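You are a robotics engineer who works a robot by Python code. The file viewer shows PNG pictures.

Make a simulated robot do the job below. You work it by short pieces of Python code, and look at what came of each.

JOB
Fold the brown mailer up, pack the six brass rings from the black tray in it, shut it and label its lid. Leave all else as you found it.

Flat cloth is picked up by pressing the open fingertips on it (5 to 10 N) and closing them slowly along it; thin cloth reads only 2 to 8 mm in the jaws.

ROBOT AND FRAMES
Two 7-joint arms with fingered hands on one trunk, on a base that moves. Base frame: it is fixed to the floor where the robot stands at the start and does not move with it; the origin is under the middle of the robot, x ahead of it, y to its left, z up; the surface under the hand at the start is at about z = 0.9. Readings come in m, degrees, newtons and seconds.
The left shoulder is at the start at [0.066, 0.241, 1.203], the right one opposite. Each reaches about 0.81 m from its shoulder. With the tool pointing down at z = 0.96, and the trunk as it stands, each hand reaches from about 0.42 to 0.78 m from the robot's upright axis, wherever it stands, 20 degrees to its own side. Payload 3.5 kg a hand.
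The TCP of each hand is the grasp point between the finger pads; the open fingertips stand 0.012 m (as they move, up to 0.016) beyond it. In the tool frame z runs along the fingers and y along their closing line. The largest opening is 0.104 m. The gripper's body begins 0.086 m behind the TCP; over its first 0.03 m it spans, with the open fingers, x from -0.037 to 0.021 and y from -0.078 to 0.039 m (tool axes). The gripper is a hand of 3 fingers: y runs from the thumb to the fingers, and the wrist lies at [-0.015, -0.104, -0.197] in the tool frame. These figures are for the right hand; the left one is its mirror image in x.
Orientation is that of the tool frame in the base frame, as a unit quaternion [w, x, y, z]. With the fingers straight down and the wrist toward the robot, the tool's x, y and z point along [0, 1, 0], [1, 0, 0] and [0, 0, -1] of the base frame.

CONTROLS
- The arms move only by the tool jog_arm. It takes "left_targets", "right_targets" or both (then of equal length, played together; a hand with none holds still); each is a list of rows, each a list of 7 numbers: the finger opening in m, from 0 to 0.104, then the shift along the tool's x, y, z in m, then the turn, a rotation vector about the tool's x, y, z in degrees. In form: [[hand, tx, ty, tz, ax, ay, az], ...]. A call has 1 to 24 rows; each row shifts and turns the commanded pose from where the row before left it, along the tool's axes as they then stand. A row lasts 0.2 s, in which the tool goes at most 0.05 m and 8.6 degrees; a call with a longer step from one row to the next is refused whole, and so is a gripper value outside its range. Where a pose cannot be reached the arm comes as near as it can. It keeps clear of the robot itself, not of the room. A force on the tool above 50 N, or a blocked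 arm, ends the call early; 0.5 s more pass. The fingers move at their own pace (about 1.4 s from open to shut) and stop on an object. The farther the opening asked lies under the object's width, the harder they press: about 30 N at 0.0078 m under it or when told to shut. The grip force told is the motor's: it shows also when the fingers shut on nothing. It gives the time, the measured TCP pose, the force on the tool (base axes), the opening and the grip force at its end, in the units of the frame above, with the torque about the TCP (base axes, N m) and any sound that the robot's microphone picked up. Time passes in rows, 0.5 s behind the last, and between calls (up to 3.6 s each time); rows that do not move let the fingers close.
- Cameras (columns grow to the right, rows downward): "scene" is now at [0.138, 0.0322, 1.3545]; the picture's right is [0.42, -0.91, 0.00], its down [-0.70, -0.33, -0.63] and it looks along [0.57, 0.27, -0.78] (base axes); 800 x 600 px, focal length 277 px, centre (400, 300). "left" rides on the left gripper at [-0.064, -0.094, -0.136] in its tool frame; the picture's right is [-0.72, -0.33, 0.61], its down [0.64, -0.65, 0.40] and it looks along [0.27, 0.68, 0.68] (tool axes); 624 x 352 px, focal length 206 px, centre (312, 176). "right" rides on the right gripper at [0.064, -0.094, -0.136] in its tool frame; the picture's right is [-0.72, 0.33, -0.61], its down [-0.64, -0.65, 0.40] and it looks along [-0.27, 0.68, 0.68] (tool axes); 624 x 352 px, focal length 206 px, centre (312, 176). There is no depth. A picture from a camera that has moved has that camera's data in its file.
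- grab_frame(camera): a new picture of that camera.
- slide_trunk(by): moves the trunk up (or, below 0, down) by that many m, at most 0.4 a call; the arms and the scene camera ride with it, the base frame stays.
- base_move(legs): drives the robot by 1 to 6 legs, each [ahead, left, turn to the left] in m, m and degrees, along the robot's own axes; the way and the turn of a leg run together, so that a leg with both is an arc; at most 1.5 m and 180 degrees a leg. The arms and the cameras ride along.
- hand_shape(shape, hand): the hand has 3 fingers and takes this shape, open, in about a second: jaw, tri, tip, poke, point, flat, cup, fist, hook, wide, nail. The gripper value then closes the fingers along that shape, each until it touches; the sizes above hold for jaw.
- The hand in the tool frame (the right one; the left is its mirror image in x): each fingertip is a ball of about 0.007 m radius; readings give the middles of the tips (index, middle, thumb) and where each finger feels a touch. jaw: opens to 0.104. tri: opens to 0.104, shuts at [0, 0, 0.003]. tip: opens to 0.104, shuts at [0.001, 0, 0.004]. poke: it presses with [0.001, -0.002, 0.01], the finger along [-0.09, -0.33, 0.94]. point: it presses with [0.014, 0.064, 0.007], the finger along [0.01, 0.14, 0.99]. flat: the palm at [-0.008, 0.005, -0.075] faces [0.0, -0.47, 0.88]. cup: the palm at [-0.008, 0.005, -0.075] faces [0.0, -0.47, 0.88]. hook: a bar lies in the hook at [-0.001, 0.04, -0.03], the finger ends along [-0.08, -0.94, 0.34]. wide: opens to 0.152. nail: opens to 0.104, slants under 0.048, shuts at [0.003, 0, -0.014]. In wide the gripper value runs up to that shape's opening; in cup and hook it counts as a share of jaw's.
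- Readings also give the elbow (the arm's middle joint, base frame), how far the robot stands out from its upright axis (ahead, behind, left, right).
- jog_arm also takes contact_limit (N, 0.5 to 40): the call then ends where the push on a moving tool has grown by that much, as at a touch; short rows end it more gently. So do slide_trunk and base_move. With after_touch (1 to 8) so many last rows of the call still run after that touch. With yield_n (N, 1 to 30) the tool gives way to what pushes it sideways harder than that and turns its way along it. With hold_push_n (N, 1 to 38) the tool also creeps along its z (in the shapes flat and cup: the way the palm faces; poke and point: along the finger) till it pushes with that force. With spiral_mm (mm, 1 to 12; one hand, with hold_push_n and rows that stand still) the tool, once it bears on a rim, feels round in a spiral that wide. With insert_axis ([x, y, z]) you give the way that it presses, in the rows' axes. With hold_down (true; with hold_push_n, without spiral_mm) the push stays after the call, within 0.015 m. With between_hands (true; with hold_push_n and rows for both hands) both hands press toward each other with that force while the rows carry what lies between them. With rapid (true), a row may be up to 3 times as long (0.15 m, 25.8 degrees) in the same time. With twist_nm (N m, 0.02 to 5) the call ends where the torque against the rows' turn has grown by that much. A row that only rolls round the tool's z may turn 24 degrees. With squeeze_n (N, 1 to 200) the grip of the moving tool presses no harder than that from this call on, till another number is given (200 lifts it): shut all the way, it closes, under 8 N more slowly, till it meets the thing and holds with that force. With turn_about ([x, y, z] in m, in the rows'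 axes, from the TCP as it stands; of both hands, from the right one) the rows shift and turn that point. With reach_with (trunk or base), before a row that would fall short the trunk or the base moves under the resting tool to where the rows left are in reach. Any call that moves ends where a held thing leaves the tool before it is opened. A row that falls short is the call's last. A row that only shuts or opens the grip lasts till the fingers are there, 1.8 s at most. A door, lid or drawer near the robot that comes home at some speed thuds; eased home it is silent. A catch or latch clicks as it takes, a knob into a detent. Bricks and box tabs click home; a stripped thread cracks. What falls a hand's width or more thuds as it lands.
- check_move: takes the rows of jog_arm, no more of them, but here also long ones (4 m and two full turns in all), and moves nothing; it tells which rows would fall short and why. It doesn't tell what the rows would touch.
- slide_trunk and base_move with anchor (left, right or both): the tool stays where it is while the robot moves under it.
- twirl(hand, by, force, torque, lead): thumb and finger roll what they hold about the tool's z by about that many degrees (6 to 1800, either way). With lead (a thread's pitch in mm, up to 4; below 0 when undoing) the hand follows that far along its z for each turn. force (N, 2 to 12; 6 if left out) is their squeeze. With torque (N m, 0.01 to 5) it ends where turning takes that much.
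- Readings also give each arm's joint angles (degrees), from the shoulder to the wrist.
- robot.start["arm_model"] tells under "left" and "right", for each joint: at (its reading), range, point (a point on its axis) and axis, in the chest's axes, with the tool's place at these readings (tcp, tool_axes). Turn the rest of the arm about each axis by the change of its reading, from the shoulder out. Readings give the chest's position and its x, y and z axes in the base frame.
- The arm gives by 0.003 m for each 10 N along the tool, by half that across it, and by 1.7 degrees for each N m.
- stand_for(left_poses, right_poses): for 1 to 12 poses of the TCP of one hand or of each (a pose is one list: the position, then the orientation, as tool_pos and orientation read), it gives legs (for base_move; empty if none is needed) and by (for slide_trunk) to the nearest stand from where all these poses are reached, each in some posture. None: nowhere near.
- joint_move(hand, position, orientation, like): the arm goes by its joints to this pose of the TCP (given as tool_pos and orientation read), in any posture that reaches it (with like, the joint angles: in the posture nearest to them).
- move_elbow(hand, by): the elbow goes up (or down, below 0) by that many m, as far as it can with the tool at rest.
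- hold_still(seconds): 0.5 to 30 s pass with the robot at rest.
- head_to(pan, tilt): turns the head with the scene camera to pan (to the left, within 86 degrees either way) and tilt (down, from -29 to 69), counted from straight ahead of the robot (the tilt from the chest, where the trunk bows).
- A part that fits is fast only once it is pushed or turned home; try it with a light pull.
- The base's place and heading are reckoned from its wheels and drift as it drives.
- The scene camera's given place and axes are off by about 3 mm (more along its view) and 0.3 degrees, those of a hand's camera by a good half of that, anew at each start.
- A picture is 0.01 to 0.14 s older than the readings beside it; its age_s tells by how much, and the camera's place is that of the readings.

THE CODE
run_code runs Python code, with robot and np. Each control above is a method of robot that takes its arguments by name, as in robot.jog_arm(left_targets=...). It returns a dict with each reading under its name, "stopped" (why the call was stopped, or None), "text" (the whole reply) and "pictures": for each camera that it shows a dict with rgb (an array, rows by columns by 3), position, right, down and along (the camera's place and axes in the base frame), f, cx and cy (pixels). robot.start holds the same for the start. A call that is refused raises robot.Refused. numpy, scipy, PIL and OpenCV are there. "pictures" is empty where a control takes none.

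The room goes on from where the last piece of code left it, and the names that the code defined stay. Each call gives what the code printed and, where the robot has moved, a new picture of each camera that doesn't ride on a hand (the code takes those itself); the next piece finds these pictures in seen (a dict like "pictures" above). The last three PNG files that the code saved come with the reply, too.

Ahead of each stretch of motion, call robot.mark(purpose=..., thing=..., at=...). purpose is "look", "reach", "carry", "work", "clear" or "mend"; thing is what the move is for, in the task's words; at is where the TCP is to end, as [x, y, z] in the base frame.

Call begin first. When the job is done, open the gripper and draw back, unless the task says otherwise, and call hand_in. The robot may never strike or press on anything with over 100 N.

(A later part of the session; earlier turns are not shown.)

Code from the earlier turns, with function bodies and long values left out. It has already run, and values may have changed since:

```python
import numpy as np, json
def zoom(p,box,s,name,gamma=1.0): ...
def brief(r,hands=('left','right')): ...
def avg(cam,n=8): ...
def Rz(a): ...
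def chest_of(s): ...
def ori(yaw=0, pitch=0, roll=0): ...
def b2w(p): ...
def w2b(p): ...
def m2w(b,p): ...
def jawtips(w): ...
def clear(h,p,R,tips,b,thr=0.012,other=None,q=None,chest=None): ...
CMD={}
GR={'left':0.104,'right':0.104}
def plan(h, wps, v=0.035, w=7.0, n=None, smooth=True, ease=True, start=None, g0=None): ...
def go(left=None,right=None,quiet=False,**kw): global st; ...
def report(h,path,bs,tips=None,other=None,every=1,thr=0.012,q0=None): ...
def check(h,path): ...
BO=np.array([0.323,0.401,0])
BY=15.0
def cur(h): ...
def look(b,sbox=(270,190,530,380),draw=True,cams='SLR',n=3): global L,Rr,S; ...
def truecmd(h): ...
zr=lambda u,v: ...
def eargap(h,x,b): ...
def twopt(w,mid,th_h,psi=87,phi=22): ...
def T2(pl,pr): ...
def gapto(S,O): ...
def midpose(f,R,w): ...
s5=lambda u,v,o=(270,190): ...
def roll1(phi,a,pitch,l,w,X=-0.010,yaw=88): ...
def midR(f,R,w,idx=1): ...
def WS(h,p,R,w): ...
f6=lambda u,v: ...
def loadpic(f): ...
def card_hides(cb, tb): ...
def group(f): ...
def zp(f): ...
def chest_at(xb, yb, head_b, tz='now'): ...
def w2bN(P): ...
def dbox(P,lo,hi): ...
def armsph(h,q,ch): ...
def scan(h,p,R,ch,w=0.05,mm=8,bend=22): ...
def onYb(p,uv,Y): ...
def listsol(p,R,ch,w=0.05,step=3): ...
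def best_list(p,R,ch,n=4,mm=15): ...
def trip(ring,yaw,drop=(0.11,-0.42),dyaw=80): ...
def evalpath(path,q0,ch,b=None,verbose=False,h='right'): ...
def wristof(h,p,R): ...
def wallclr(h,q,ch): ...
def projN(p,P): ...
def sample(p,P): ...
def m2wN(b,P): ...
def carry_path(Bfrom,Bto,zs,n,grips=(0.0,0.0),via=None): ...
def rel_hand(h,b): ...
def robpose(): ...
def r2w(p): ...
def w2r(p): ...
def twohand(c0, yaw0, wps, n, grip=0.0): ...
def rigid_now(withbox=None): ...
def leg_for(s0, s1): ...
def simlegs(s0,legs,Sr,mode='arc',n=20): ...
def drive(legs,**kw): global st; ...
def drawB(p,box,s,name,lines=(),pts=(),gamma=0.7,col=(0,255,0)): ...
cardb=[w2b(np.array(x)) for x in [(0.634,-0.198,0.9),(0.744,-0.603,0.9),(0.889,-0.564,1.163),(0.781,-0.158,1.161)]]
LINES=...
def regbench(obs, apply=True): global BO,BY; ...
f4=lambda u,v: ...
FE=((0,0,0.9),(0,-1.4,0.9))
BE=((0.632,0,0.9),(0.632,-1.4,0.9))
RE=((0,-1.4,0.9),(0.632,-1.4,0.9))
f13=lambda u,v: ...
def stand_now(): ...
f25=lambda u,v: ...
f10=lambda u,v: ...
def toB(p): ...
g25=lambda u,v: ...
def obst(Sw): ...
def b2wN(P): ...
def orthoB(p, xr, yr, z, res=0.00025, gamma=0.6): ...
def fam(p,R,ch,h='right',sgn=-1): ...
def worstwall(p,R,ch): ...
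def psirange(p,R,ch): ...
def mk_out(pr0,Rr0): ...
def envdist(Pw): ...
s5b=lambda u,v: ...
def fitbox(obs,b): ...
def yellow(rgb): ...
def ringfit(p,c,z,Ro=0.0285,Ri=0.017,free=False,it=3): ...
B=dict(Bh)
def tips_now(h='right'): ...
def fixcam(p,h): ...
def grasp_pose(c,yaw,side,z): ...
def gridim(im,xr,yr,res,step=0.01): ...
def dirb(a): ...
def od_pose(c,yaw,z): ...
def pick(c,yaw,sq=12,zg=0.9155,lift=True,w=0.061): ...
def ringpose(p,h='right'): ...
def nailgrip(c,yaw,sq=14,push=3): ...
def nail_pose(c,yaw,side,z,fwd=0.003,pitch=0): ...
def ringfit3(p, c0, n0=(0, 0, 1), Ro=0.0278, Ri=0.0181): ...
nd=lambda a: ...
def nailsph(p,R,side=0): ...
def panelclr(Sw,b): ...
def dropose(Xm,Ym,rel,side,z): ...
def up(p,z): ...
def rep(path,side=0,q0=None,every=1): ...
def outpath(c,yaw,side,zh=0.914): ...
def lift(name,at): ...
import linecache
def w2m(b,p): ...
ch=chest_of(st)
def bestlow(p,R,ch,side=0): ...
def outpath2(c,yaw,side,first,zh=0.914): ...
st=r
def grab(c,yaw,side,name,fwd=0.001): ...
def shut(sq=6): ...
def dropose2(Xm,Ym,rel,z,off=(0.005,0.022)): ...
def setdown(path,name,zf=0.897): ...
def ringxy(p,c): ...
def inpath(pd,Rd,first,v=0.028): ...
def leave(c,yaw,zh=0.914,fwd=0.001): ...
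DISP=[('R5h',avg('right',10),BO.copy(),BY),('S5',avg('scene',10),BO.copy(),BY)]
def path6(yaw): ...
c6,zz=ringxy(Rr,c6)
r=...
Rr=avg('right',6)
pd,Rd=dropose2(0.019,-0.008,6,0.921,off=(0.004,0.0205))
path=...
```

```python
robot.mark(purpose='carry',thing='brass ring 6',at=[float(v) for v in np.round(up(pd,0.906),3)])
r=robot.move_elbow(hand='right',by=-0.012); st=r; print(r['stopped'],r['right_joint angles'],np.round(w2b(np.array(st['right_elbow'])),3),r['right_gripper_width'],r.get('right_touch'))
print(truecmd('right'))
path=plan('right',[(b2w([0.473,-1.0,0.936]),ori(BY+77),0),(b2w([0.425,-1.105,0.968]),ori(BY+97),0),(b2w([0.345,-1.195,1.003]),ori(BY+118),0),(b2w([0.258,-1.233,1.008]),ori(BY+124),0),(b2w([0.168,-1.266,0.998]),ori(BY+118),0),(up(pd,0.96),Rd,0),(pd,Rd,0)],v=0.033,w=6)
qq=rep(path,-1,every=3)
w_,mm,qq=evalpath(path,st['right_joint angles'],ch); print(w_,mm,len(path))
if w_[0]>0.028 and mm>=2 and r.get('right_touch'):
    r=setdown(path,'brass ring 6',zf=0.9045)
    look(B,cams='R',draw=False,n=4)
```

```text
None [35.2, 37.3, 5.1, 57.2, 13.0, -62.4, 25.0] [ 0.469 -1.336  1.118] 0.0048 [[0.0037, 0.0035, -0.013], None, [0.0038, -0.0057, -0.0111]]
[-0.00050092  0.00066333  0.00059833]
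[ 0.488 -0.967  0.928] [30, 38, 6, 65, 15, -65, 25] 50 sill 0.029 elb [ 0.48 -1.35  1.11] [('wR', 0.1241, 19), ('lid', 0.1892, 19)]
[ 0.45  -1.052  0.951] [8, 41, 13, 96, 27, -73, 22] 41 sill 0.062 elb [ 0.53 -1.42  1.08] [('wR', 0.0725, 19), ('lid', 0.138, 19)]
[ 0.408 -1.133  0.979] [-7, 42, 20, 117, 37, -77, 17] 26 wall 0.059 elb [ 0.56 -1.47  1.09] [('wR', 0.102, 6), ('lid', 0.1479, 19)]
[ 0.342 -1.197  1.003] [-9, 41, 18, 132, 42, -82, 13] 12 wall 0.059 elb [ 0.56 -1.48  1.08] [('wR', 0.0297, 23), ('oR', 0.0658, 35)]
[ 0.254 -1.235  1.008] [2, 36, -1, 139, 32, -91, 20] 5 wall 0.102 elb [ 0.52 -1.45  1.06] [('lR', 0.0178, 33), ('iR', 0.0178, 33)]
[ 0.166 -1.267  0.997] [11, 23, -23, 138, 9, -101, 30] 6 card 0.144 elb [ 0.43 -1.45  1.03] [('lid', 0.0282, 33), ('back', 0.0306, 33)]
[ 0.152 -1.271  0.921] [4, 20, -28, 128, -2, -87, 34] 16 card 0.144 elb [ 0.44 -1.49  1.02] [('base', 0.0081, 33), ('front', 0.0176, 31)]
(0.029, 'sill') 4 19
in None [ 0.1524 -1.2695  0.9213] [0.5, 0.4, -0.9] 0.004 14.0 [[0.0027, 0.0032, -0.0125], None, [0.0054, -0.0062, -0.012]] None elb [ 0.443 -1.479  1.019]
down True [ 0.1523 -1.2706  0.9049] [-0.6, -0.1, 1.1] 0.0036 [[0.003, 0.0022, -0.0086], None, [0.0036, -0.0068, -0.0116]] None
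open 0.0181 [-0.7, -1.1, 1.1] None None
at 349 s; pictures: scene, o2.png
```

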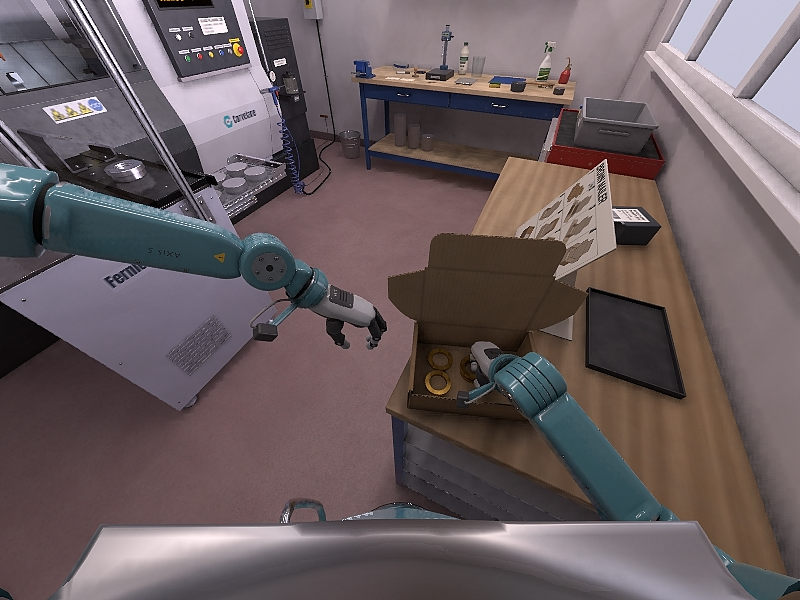

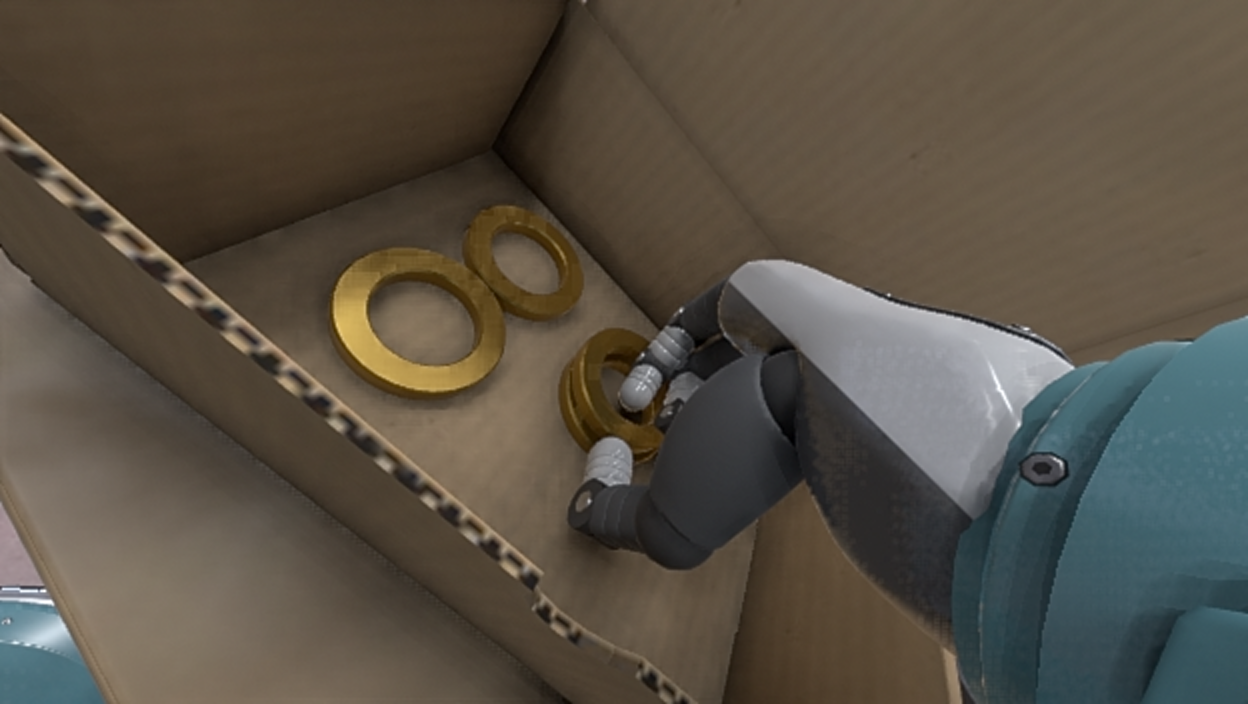

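```python
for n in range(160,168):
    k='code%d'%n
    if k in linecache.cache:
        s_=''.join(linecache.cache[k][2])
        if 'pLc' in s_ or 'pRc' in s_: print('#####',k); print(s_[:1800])
truecmd('left'); truecmd('right')
print(np.round(w2m(B,CMD['left'][0]),3),np.round(Rz(B['yaw']).T@CMD['left'][1],2))
print('box in robot frame',np.round(w2r(m2w(B,[0,0,0])),3),B['yaw']-robpose()[1])
for h,sg in (('left',1),('right',-1)):
    p=m2w(B,[0.018,sg*0.119,0.052]); R=ori(B['yaw']-sg*89,0,0)
    print(h); fam(p,R,ch,h,sgn=1 if h=='left' else -1)
```

```text
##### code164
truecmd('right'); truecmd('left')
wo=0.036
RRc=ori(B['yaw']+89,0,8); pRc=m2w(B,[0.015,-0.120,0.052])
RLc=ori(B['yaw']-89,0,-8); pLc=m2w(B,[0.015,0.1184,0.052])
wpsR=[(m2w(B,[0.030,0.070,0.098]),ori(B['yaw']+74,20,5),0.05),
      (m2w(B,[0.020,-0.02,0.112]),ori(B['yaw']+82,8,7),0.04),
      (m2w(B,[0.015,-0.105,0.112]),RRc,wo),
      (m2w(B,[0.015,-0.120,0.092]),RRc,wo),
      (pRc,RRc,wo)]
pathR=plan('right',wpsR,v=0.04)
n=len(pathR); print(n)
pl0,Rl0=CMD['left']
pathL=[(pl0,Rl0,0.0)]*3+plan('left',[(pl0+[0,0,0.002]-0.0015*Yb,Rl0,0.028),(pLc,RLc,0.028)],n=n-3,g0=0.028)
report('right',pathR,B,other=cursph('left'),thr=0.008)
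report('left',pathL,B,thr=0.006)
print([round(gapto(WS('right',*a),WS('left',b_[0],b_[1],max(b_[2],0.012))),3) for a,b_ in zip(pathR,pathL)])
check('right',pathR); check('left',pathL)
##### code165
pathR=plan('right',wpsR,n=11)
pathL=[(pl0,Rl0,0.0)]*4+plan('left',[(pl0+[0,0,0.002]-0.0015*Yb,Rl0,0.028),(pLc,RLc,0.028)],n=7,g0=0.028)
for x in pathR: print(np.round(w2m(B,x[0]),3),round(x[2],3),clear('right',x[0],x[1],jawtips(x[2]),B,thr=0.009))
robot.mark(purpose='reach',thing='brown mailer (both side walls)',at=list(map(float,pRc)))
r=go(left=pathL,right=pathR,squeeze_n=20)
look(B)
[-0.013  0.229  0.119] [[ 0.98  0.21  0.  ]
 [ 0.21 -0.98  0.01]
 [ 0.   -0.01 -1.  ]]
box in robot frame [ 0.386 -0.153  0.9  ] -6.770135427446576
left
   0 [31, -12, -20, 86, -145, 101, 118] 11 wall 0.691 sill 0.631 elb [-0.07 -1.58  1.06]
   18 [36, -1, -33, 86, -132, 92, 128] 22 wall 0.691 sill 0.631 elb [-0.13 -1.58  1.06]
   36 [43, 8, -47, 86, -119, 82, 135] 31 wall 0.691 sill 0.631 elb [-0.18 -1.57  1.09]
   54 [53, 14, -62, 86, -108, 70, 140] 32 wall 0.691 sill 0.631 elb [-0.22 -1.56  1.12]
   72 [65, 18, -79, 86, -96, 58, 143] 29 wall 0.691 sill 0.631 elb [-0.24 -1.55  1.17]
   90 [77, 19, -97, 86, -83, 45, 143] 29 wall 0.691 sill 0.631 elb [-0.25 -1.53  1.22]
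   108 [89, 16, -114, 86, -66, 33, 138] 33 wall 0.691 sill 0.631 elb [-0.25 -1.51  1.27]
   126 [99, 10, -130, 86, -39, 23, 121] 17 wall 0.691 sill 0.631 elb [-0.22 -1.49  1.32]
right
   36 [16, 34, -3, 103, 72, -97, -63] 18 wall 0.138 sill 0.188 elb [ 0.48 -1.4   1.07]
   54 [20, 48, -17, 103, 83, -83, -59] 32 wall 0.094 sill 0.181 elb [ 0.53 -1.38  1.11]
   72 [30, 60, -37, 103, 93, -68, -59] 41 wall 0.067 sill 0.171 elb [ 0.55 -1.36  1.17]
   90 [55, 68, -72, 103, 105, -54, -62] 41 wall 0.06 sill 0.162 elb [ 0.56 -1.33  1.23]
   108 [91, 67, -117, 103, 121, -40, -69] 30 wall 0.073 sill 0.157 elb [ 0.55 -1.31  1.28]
at 349 s; pictures: scene
```

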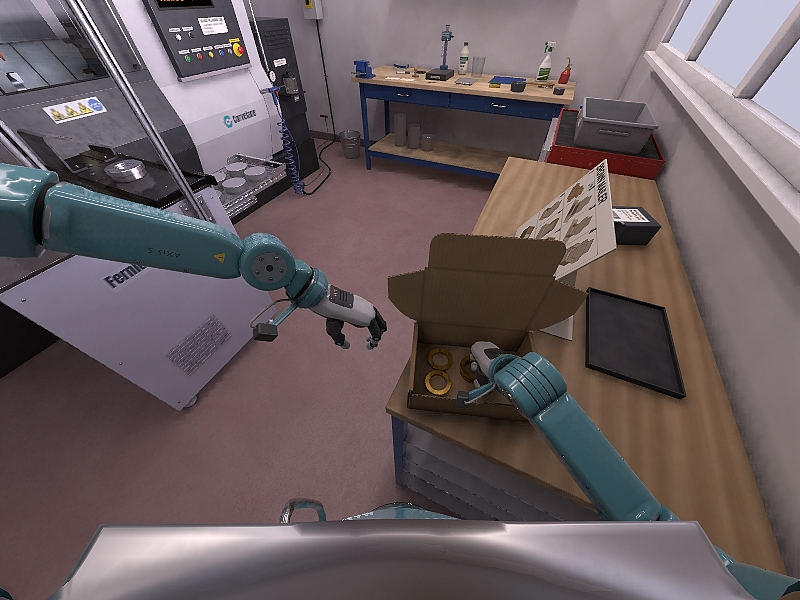

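```python
p0,R0=CMD['right']; pl0,Rl0=CMD['left']
RRc=ori(B['yaw']+89,0,8); RLc=ori(B['yaw']-89,0,-8)
pRh=m2w(B,[0.016,-0.120,0.107]); pLh=m2w(B,[0.016,0.1195,0.107])
pathR=plan('right',[(up(p0,0.945),R0,0.02),(m2w(B,[0.002,-0.03,0.088]),ori(B['yaw']+24,0,0),0.024),(m2w(B,[0.008,-0.085,0.104]),ori(B['yaw']+62,0,4),0.035),(pRh,RRc,0.045)],v=0.04,w=8)
pathL=plan('left',[(pLh,RLc,0.034)],n=6); pathL=[(pl0,Rl0,0.03)]*(len(pathR)-6)+pathL
qq=rep(pathR); check('right',pathR)
report('left',pathL[-6:],B,thr=0.012); check('left',pathL)
print(clear('right',pRh,RRc,jawtips(0.104),B,thr=0.02))
```

```text
[ 0.152 -1.272  0.928] [4, 20, -27, 129, -2, -88, 34] 15 card 0.148 elb [ 0.44 -1.48  1.02] [('front', 0.0175, 30), ('back', 0.0282, 22)]
[ 0.153 -1.271  0.957] [8, 23, -27, 133, 4, -93, 32] 11 card 0.152 elb [ 0.44 -1.46  1.02] [('front', 0.0239, 30), ('lid', 0.0293, 22)]
[ 0.159 -1.268  0.978] [10, 25, -23, 135, 13, -93, 26] 9 card 0.152 elb [ 0.45 -1.45  1.03] [('lid', 0.03, 25), ('front', 0.0326, 29)]
[ 0.167 -1.263  0.989] [11, 29, -19, 135, 23, -91, 19] 8 card 0.151 elb [ 0.46 -1.44  1.04] [('lid', 0.0284, 25), ('front', 0.042, 29)]
[ 0.176 -1.259  0.994] [11, 32, -16, 134, 32, -89, 12] 9 wall 0.142 elb [ 0.48 -1.43  1.05] [('lid', 0.0279, 25), ('front', 0.0486, 29)]
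[ 0.187 -1.254  0.998] [11, 35, -12, 132, 41, -86, 4] 11 wall 0.126 elb [ 0.49 -1.42  1.06] [('lid', 0.0282, 25), ('lR', 0.0397, 29)]
[ 0.2   -1.248  1.001] [11, 39, -10, 130, 51, -84, -4] 14 wall 0.112 elb [ 0.51 -1.42  1.07] [('lid', 0.0291, 25), ('lR', 0.0336, 29)]
[ 0.212 -1.243  1.003] [12, 42, -8, 127, 59, -82, -13] 17 wall 0.099 elb [ 0.52 -1.41  1.08] [('lid', 0.0302, 25), ('lR', 0.0324, 28)]
[ 0.222 -1.237  1.005] [13, 43, -6, 123, 66, -84, -23] 21 wall 0.098 elb [ 0.52 -1.41  1.09] [('lid', 0.0312, 25), ('lR', 0.0314, 27)]
[ 0.233 -1.231  1.006] [14, 44, -5, 119, 72, -86, -33] 25 wall 0.098 elb [ 0.52 -1.4   1.09] [('lR', 0.0315, 27), ('iR', 0.0315, 27)]
[ 0.243 -1.225  1.007] [17, 44, -5, 114, 77, -89, -42] 25 card 0.083 elb [ 0.52 -1.39  1.1 ] [('oR', 0.0329, 27), ('lR', 0.0329, 27)]
[ 0.247 -1.222  1.007] [18, 44, -6, 112, 79, -91, -46] 23 card 0.076 elb [ 0.52 -1.39  1.1 ] [('lR', 0.0329, 20), ('iR', 0.0329, 20)]
check right every row is in reach
right fingertips at the last pose, as now bent (base frame): [[0.809, -0.705, 1.021], [0.819, -0.685, 1.056], [0.838, -0.689, 1.022]]
0 ([109, 33, -128, 110, -66, 24, 150], 18) []
1 ([108, 29, -127, 107, -66, 24, 152], 19) []
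2 ([107, 25, -125, 104, -66, 24, 153], 18) []
3 ([107, 20, -127, 101, -61, 22, 151], 20) []
4 ([106, 16, -126, 97, -60, 22, 151], 21) []
5 ([105, 14, -125, 96, -59, 22, 150], 21) []
check left every row is in reach
left fingertips at the last pose, as now bent (base frame): [[0.654, -0.832, 1.003], [0.641, -0.821, 1.003], [0.619, -0.862, 1.004]]
[]
at 349 s; pictures: scene
```

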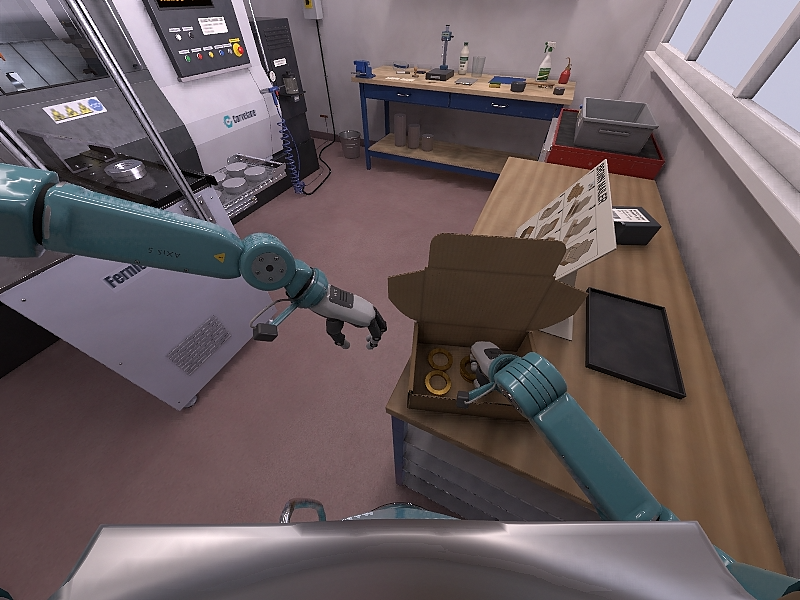

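```python
robot.mark(purpose='reach',thing='brown mailer (both side walls)',at=[float(v) for v in np.round(m2w(B,[0.016,-0.120,0.052]),3)])
r=go(left=pathL,right=pathR)
if not r['stopped']:
    r=robot.hand_shape(shape='jaw',hand='right'); st=r; GR['right']=min(0.104,r['right_gripper_width'])
    print(r['stopped'],GR,truecmd('right'),np.round(w2b(np.array(st['right_elbow'])),3))
look(B,sbox=(300,200,620,450))
```

```text
t 352.0 stopped None
  left [0.6354, -0.8446, 1.0058] [-0.003, 0.36, 0.933, -0.002] F [0.6, 0.1, 0.0] w 0.0322 gf 0.1 q [105.8, 13.8, -125.4, 95.7, -59.7, 22.3, 151.2] elb [0.4642, -1.1289, 1.351]
  right [0.822, -0.696, 1.0071] [0.003, 0.865, -0.502, 0.001] F [-0.4, -0.4, 0.2] w 0.0448 gf 0.0 q [19.0, 49.8, -10.3, 111.9, 83.2, -85.2, -45.3] elb [1.15, -0.7402, 1.1194]
   left joints allow a turn about the tool's z of : [120.0, -10.0]
   right joints allow a turn about the tool's z of : [100.0, -160.0]
   stops so far : 1, the hardest at 50 N
   err mm left [ 0.8  0.1 -1.2] 0.4
   err mm right [ 0.8 -1.5  0.1] 0.4
None {'left': 0.034, 'right': 0.0951} [-0.00024218  0.0011469  -0.00021672] [ 0.539 -1.38   1.119]
at 353 s; pictures: scene, o0.png, o1.png, o2.png
```

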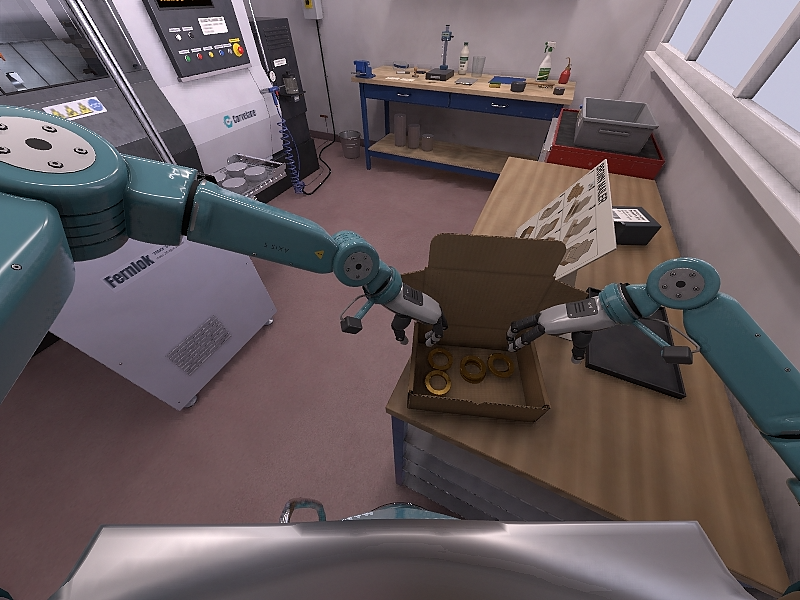

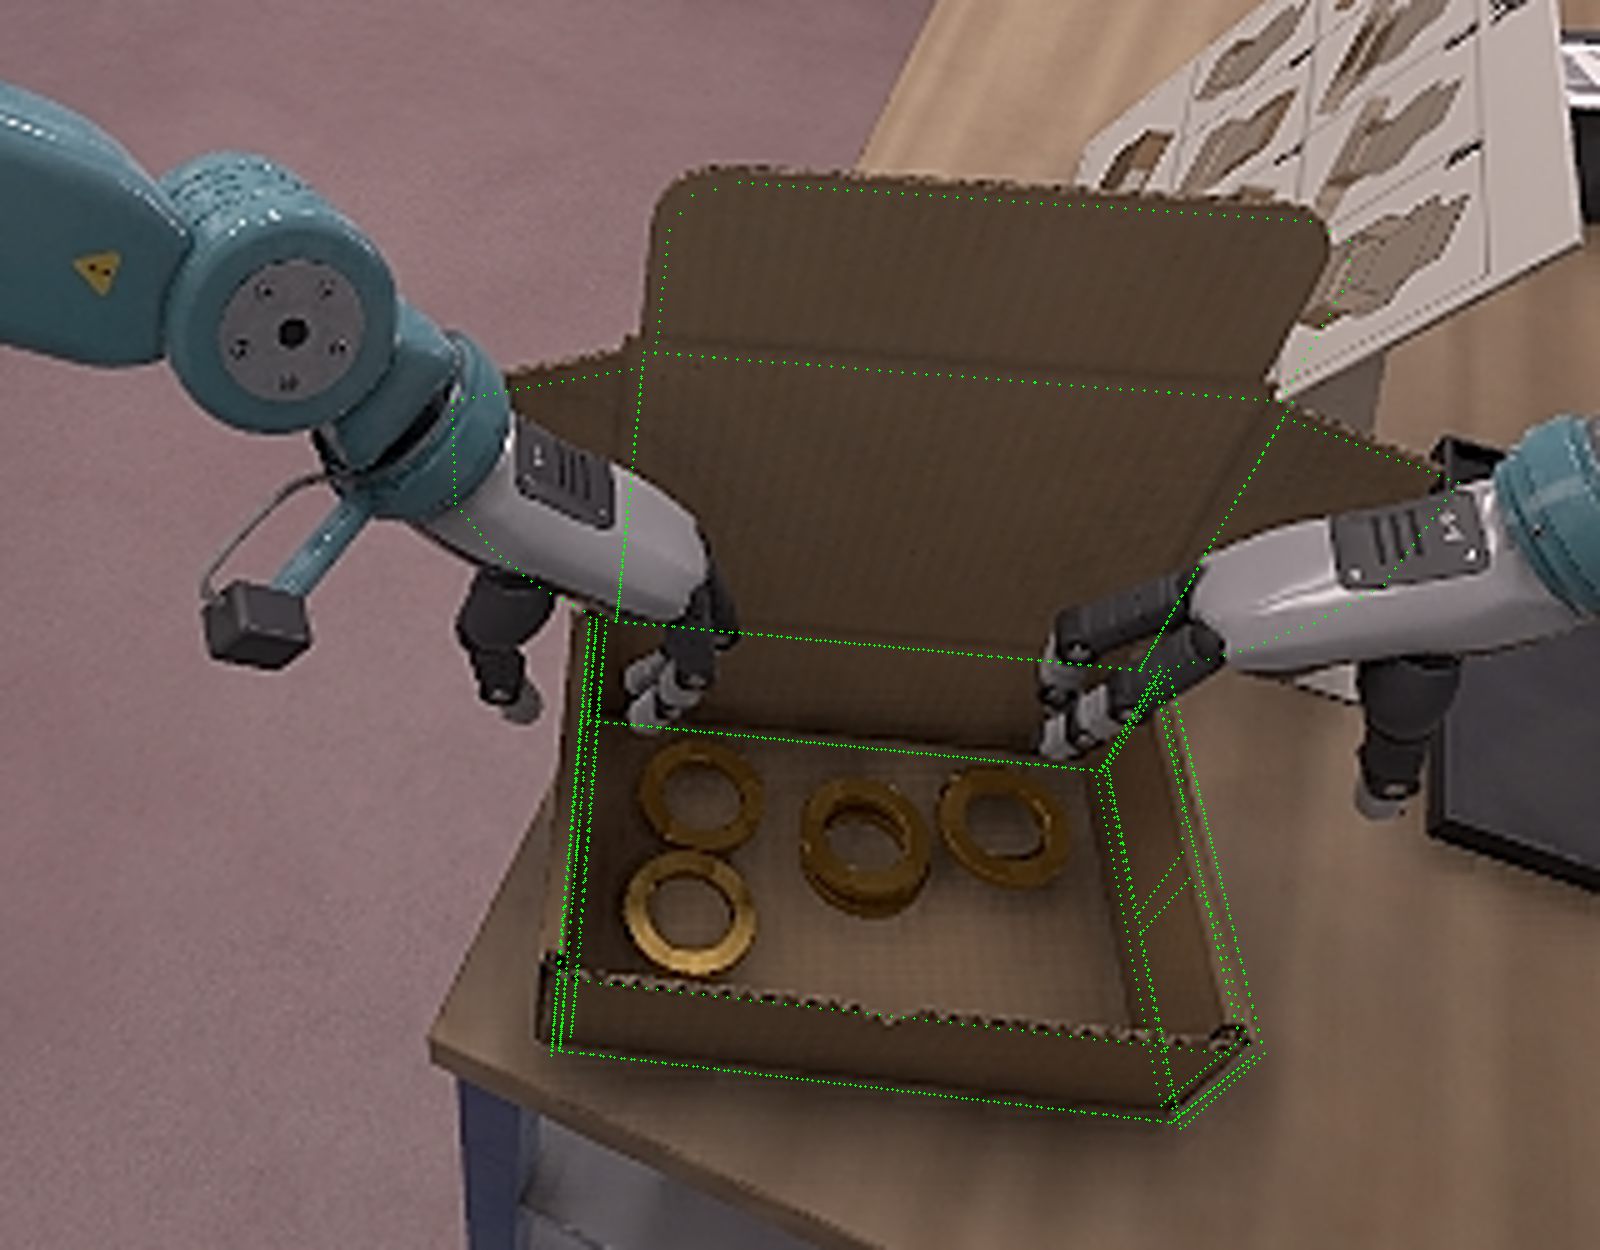

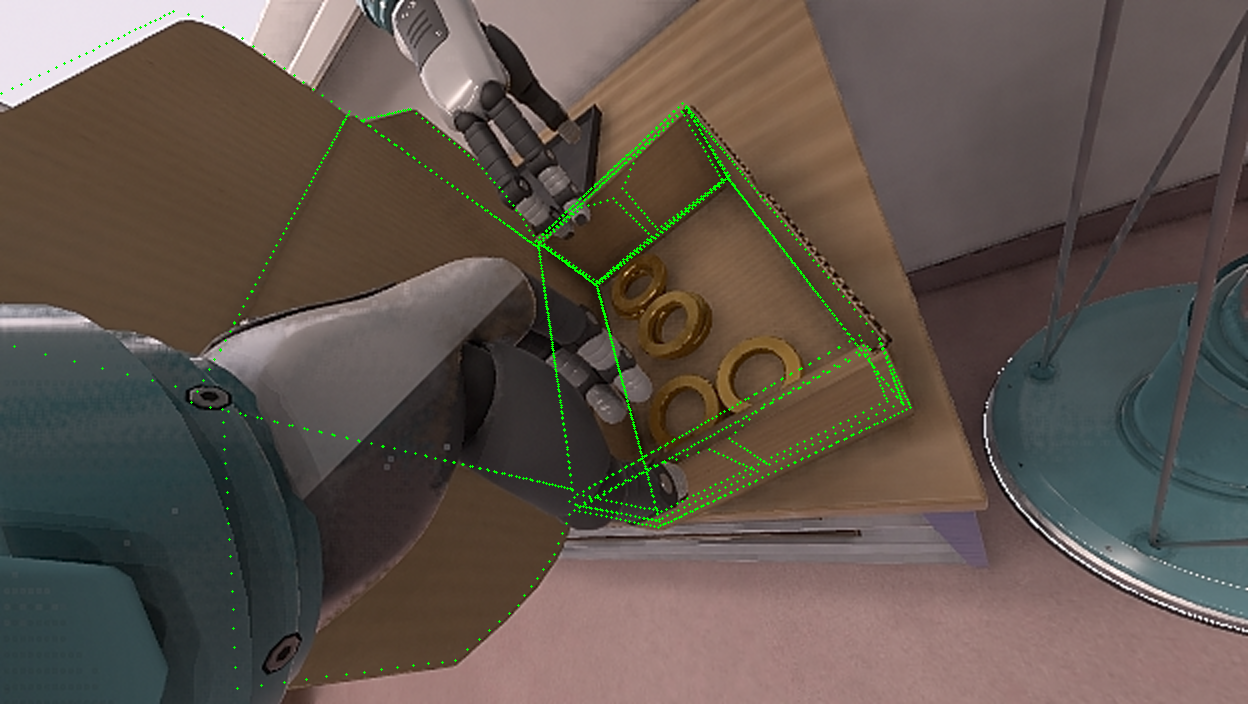

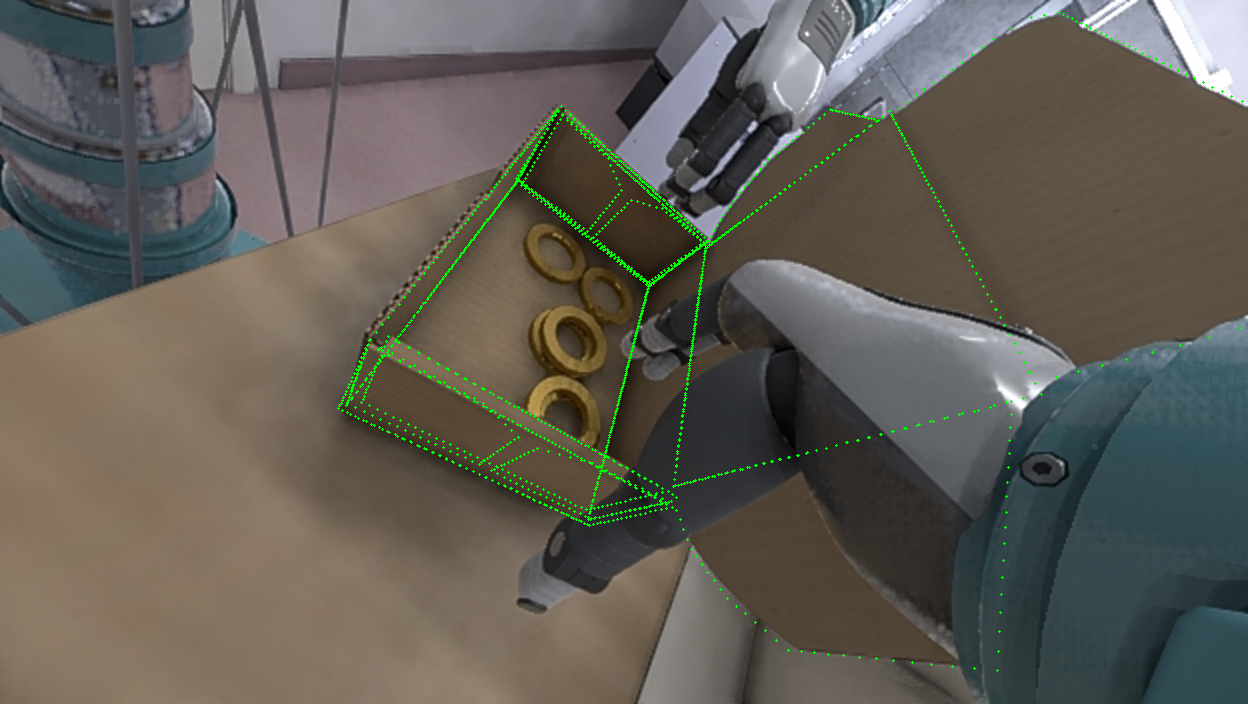

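```python
pRc=m2w(B,[0.016,-0.1185,0.052]); pLc=m2w(B,[0.016,0.1190,0.052])
pathR=plan('right',[(pRc,RRc,0.03)],n=5,g0=0.05); pathL=plan('left',[(pLc,RLc,0.028)],n=5)
r=go(left=pathL,right=pathR,squeeze_n=22,quiet=True); print(r['stopped'],r['left_gripper_width'],r['right_gripper_width'])
r=go(left=[(pLc,RLc,0.0)]*2,right=[(pRc,RRc,0.0)]*2,squeeze_n=22)
print(r['left_fingertips'],r['right_fingertips'])
look(B,cams='LR')
```

```text
None 0.027 0.0324
t 356.6 stopped None
  left [0.6356, -0.8433, 0.9522] [-0.004, 0.36, 0.933, -0.001] F [0.2, 1.9, -0.7] w 0.0053 gf 21.9 q [98.8, 11.6, -127.9, 90.8, -61.4, 18.4, 148.4] elb [0.4635, -1.1201, 1.3141]
  right [0.8181, -0.6964, 0.9533] [-0.001, 0.866, -0.499, -0.003] F [-2.1, -1.9, 0.7] w 0.0038 gf 22.0 q [14.9, 47.2, -13.0, 107.5, 78.8, -79.7, -51.7] elb [1.148, -0.758, 1.1048]
   left_mean force : [0.01, 0.46, 0.19]
   left_touch : [[-0.0081, -0.0007, 0.0036], [0.0105, 0.0021, 0.0045], [-0.0008, -0.0096, 0.0022]]
   right_mean force : [-1.28, -0.79, 0.09]
   right_touch : [[0.0073, 0.0025, 0.0039], [-0.0112, 0.0049, 0.004], [0.0009, -0.0058, 0.002]]
   left joints allow a turn about the tool's z of : [90.0, -10.0]
   right joints allow a turn about the tool's z of : [150.0, -160.0]
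   stops so far : 1, the hardest at 50 N
   err mm left [0.6 1.1 0.2] 0.5
   err mm right [-1.9 -0.9  1.3] 0.5
[[-0.0091, 0.0038, 0.0039], [0.0092, 0.0062, 0.0037], [0.0, -0.0135, 0.0032]] [[0.0078, 0.0066, 0.004], [-0.0097, 0.0095, 0.004], [-0.0005, -0.0118, 0.0014]]
at 357 s; pictures: scene, o1.png, o2.png
```

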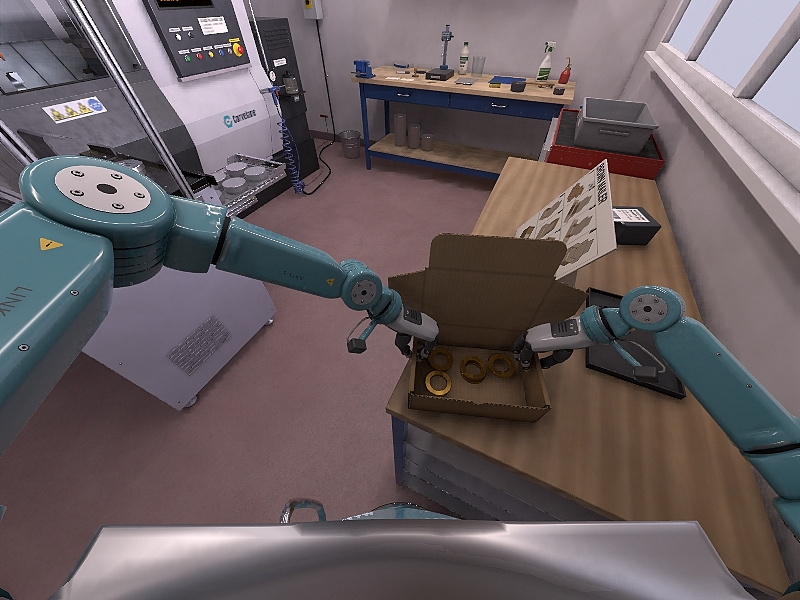

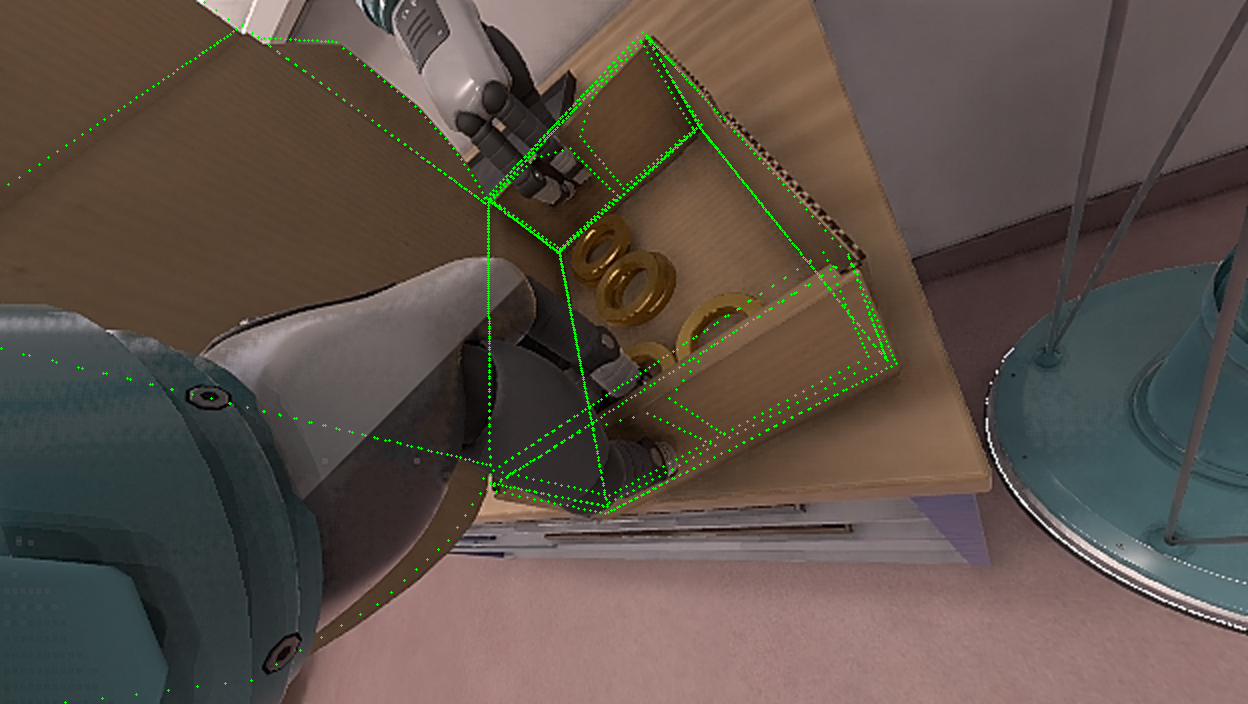

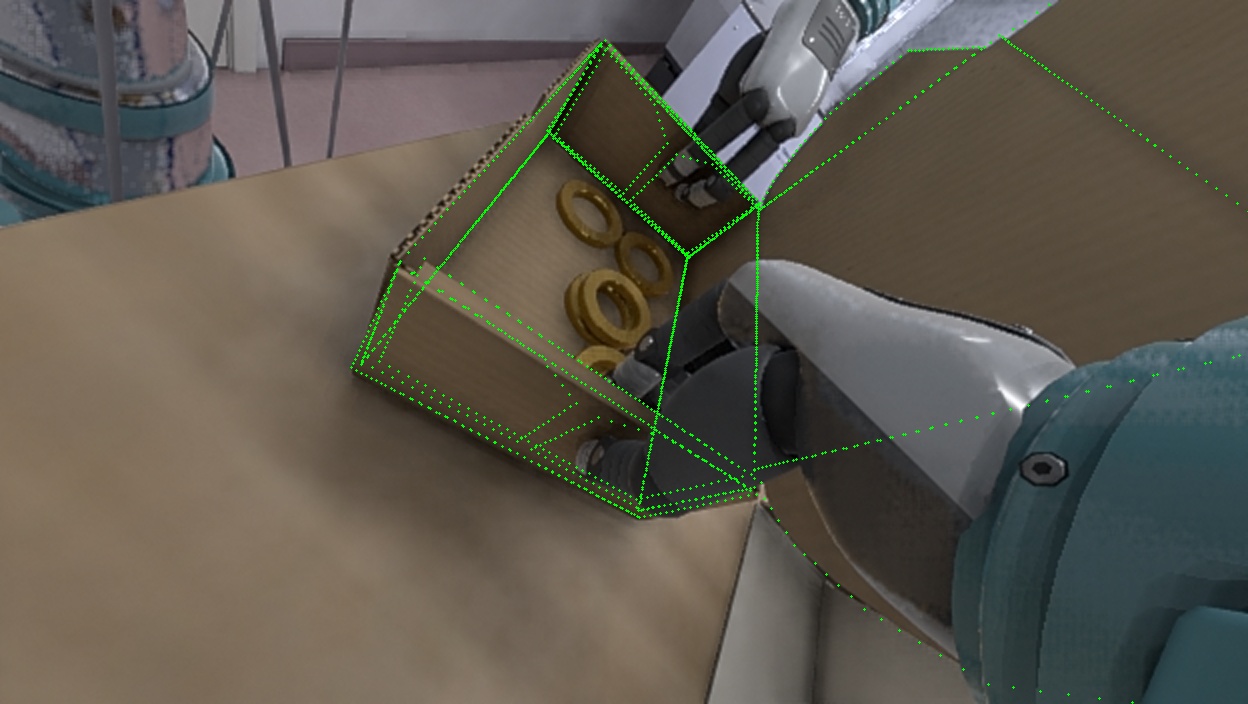

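```python
c0=m2w(B,[0,0,0]); hd=robpose()[1]
c1=r2w([0.445,-0.02,0.945])
P=twohand(c0,B['yaw'],[(c0+[0,0,0.02],B['yaw']),(r2w([0.41,-0.10,0.942]),hd-4),(c1,hd)],9)
ok=True
for h in P:
    w_,mm,qq=evalpath(P[h],st[h+'_joint angles'],chest_of(st),h=h); print(h,w_,mm,np.round(qq[-1])); ok&=w_[0]>0.04 and mm>5
if ok:
    robot.mark(purpose='carry',thing='brown mailer',at=[float(v) for v in np.round(P['right'][-1][0],3)])
    r=go(left=P['left'],right=P['right'])
    B.update(x=c1[0],y=c1[1],yaw=hd,z=0.9465)
    look(B,cams='LR')
    Sr=rigid_now((c1,hd))
    stands=[stand_now(),(-0.20,-1.78,68),(-0.48,-1.40,14),(-0.46,-0.34,0)]
    legs=[leg_for(a,b_) for a,b_ in zip(stands[:-1],stands[1:])]; print(np.round(legs,3))
    for x in simlegs(stands[0],legs,Sr): print(x)
```

```text
left (0.231, 'card') 20 [ 103.   35. -125.   96.  -54.   29.  133.]
right (0.054, 'card') 27 [ 41.  29. -32.  96.  71. -86. -43.]
t 358.9 stopped None
  left [0.5089, -0.9089, 0.9949] [0.001, 0.306, 0.952, 0.0] F [0.9, 1.2, -3.2] w 0.0053 gf 21.4 q [101.0, 35.5, -122.3, 95.3, -56.5, 30.4, 134.3] elb [0.4155, -1.2313, 1.3218]
  right [0.6725, -0.7389, 0.997] [-0.004, 0.895, -0.446, 0.0] F [-1.0, -1.4, -3.0] w 0.0041 gf 21.8 q [41.0, 27.3, -30.4, 95.5, 69.4, -88.0, -43.7] elb [0.9979, -0.7397, 1.1005]
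   left_touch : [[-0.0042, 0.0011, 0.0044], [0.0126, 0.0023, 0.0041], [0.0, -0.0081, 0.0024]]
   right_touch : [[0.007, 0.0023, 0.0036], [-0.0105, 0.0044, 0.0037], [0.001, -0.0069, 0.0017]]
   left joints allow a turn about the tool's z of : [330.0, -10.0]
   right joints allow a turn about the tool's z of : [130.0, -140.0]
   stops so far : 1, the hardest at 50 N
   err mm left [ 1.2  0.5 -2.1] 0.3
   err mm right [-1.3  0.8  0. ] 0.6
[[-8.400e-02  3.760e-01 -4.707e+01]
 [ 3.900e-02  4.880e-01 -5.400e+01]
 [ 1.490e-01  1.052e+00 -1.400e+01]]
([-0.2, -1.78, 68.0], {'card': 0.092, 'prop': 0.147, 'sill': 0.263, 'wall': 0.222, 'disp': 0.596, 'base': 0.055})
([-0.48, -1.4, 14.0], {'card': 0.172, 'prop': 0.278, 'sill': 0.456, 'wall': 0.412, 'disp': 0.653, 'base': 0.185})
([-0.46, -0.34, 0.0], {'card': 0.105, 'prop': 0.203, 'sill': 0.467, 'wall': 0.59, 'disp': 0.322, 'base': 0.215})
at 359 s; pictures: scene, o1.png, o2.png
```

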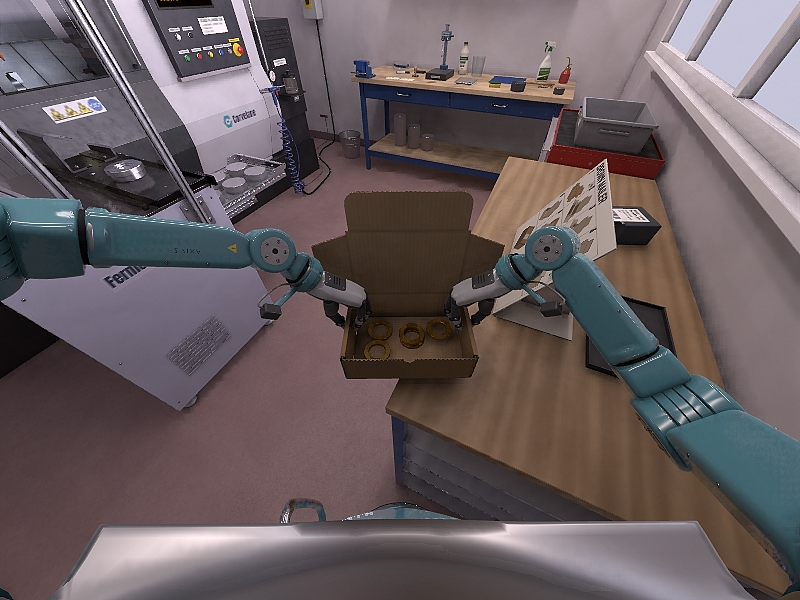

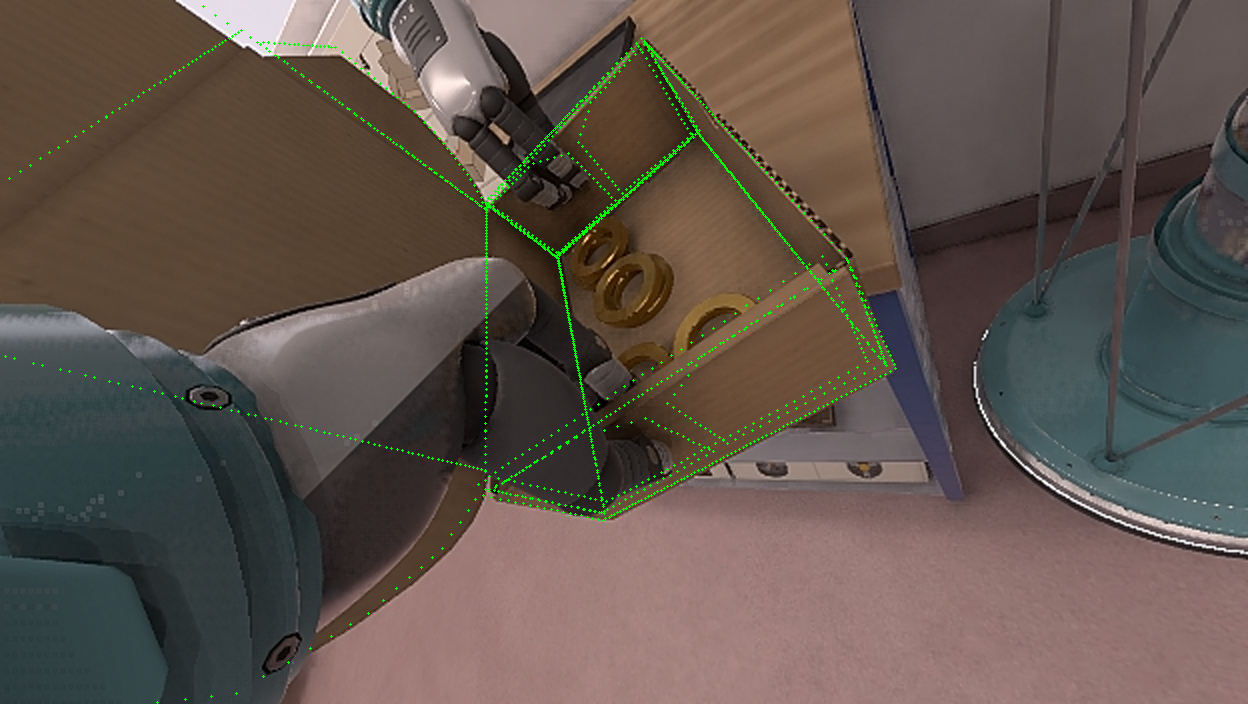

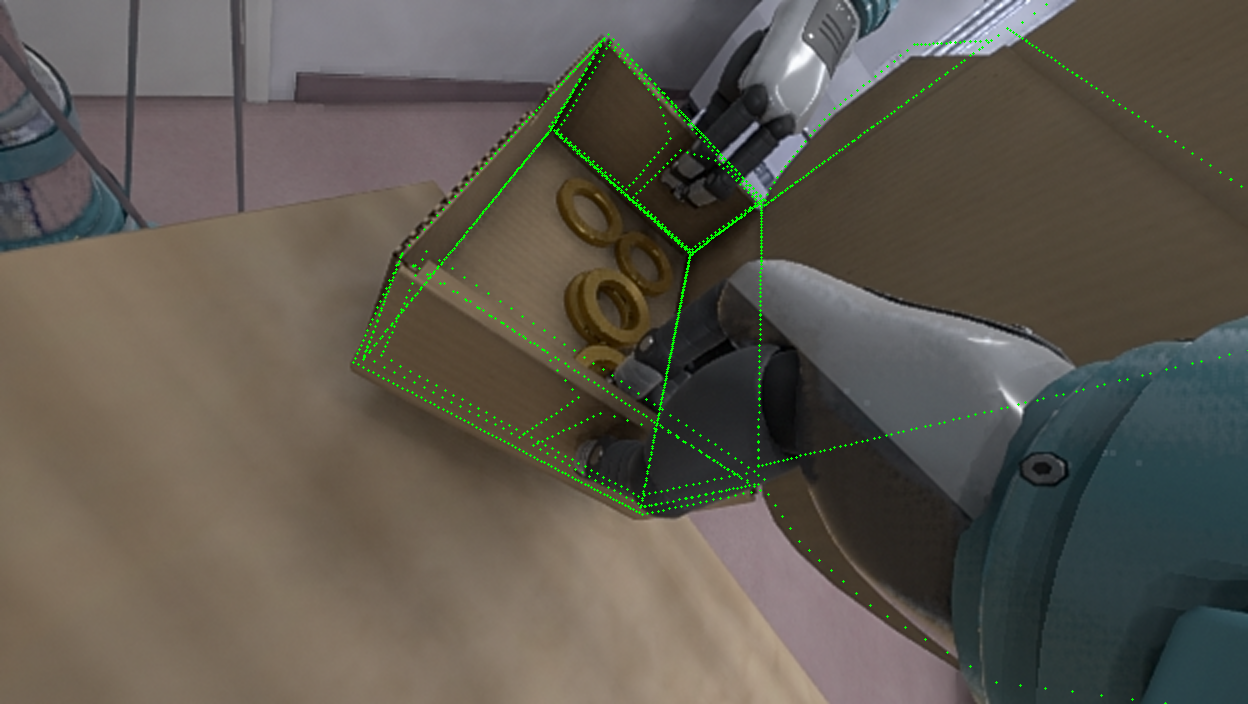

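```python
stands=[stand_now(),(-0.20,-1.79,68),(-0.49,-1.40,12)]
legs=[leg_for(a,b_) for a,b_ in zip(stands[:-1],stands[1:])]; print(np.round(legs,3))
for x in simlegs(stands[0],legs,Sr): print(x)
RELH={h:(w2r(CMD[h][0]),Rz(robpose()[1]).T@CMD[h][1]) for h in ('left','right')}; relc=w2r(c1)
robot.mark(purpose='carry',thing='brown mailer',at=[float(v) for v in np.round(b2w([0.13,-0.46,0.952]),3)])
r=drive(legs); brief(r)
print({h:np.round(w2r(cur(h)[0])-RELH[h][0],4) for h in RELH})
S=avg('scene',6)
print(LINES, FE,BE,RE, cardb)
drawB(S,(0,0,800,600),1.8,'z0.png',LINES)
```

```text
[[-9.400e-02  3.760e-01 -4.707e+01]
 [ 3.000e-02  5.050e-01 -5.600e+01]]
([-0.2, -1.79, 68.0], {'card': 0.092, 'prop': 0.148, 'sill': 0.264, 'wall': 0.221, 'disp': 0.596, 'base': 0.056})
([-0.49, -1.4, 12.0], {'card': 0.184, 'prop': 0.284, 'sill': 0.465, 'wall': 0.413, 'disp': 0.667, 'base': 0.194})
t 364.3 stopped None stand [-0.483 -1.409  9.37 ] None [0.517, 0.24, 0.473, 0.44]
t 364.3 stopped None
  left [0.5517, -0.8075, 0.9965] [0.001, 0.944, 0.33, 0.001] F [0.6, -2.9, -3.1] w 0.0046 gf 21.9 q [101.2, 35.5, -122.3, 95.4, -56.5, 30.5, 134.3] elb [0.267, -0.6305, 1.3193]
  right [0.6732, -1.0128, 0.9975] [0.003, -0.186, 0.983, -0.002] F [-0.9, 2.2, -3.4] w 0.004 gf 22.1 q [41.0, 27.3, -30.3, 95.6, 69.5, -88.0, -43.7] elb [0.5856, -1.3273, 1.1003]
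   left_touch : [[-0.0054, 0.0007, 0.0026], [0.0133, 0.0031, 0.0035], [0.0002, -0.0081, 0.0018]]
   right_touch : [[0.0066, 0.0023, 0.0044], [-0.0106, 0.005, 0.0033], [0.0019, -0.0072, 0.0018]]
   stops so far : 1, the hardest at 50 N
{'left': array([-0.0002,  0.0032, -0.0005]), 'right': array([0.0027, 0.0022, 0.0005])}
[(array([ 0.14537032, -0.65908229,  0.9       ]), array([ 0.14680045, -1.07875235,  0.9       ])), (array([ 0.14680045, -1.07875235,  0.9       ]), array([ 0.29695364, -1.07861   ,  1.163     ])), (array([ 0.29695364, -1.07861   ,  1.163     ]), array([ 0.29771418, -0.65849166,  1.161     ])), (array([ 0.29771418, -0.65849166,  1.161     ]), array([ 0.14537032, -0.65908229,  0.9       ])), ((0, 0, 0.9), (0, -1.4, 0.9)), ((0, -1.4, 0.9), (0.632, -1.4, 0.9)), ((0.632, -1.4, 0.9), (0.632, 0, 0.9)), ((0.64, -1.4, 0), (0.64, -2.35, 0)), ((0.64, -2.35, 0), (-0.5, -2.35, 0))] ((0, 0, 0.9), (0, -1.4, 0.9)) ((0.632, 0, 0.9), (0.632, -1.4, 0.9)) ((0, -1.4, 0.9), (0.632, -1.4, 0.9)) [array([ 0.14537032, -0.65908229,  0.9       ]), array([ 0.14680045, -1.07875235,  0.9       ]), array([ 0.29695364, -1.07861   ,  1.163     ]), array([ 0.29771418, -0.65849166,  1.161     ])]
at 364 s; pictures: scene, z0.png
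```

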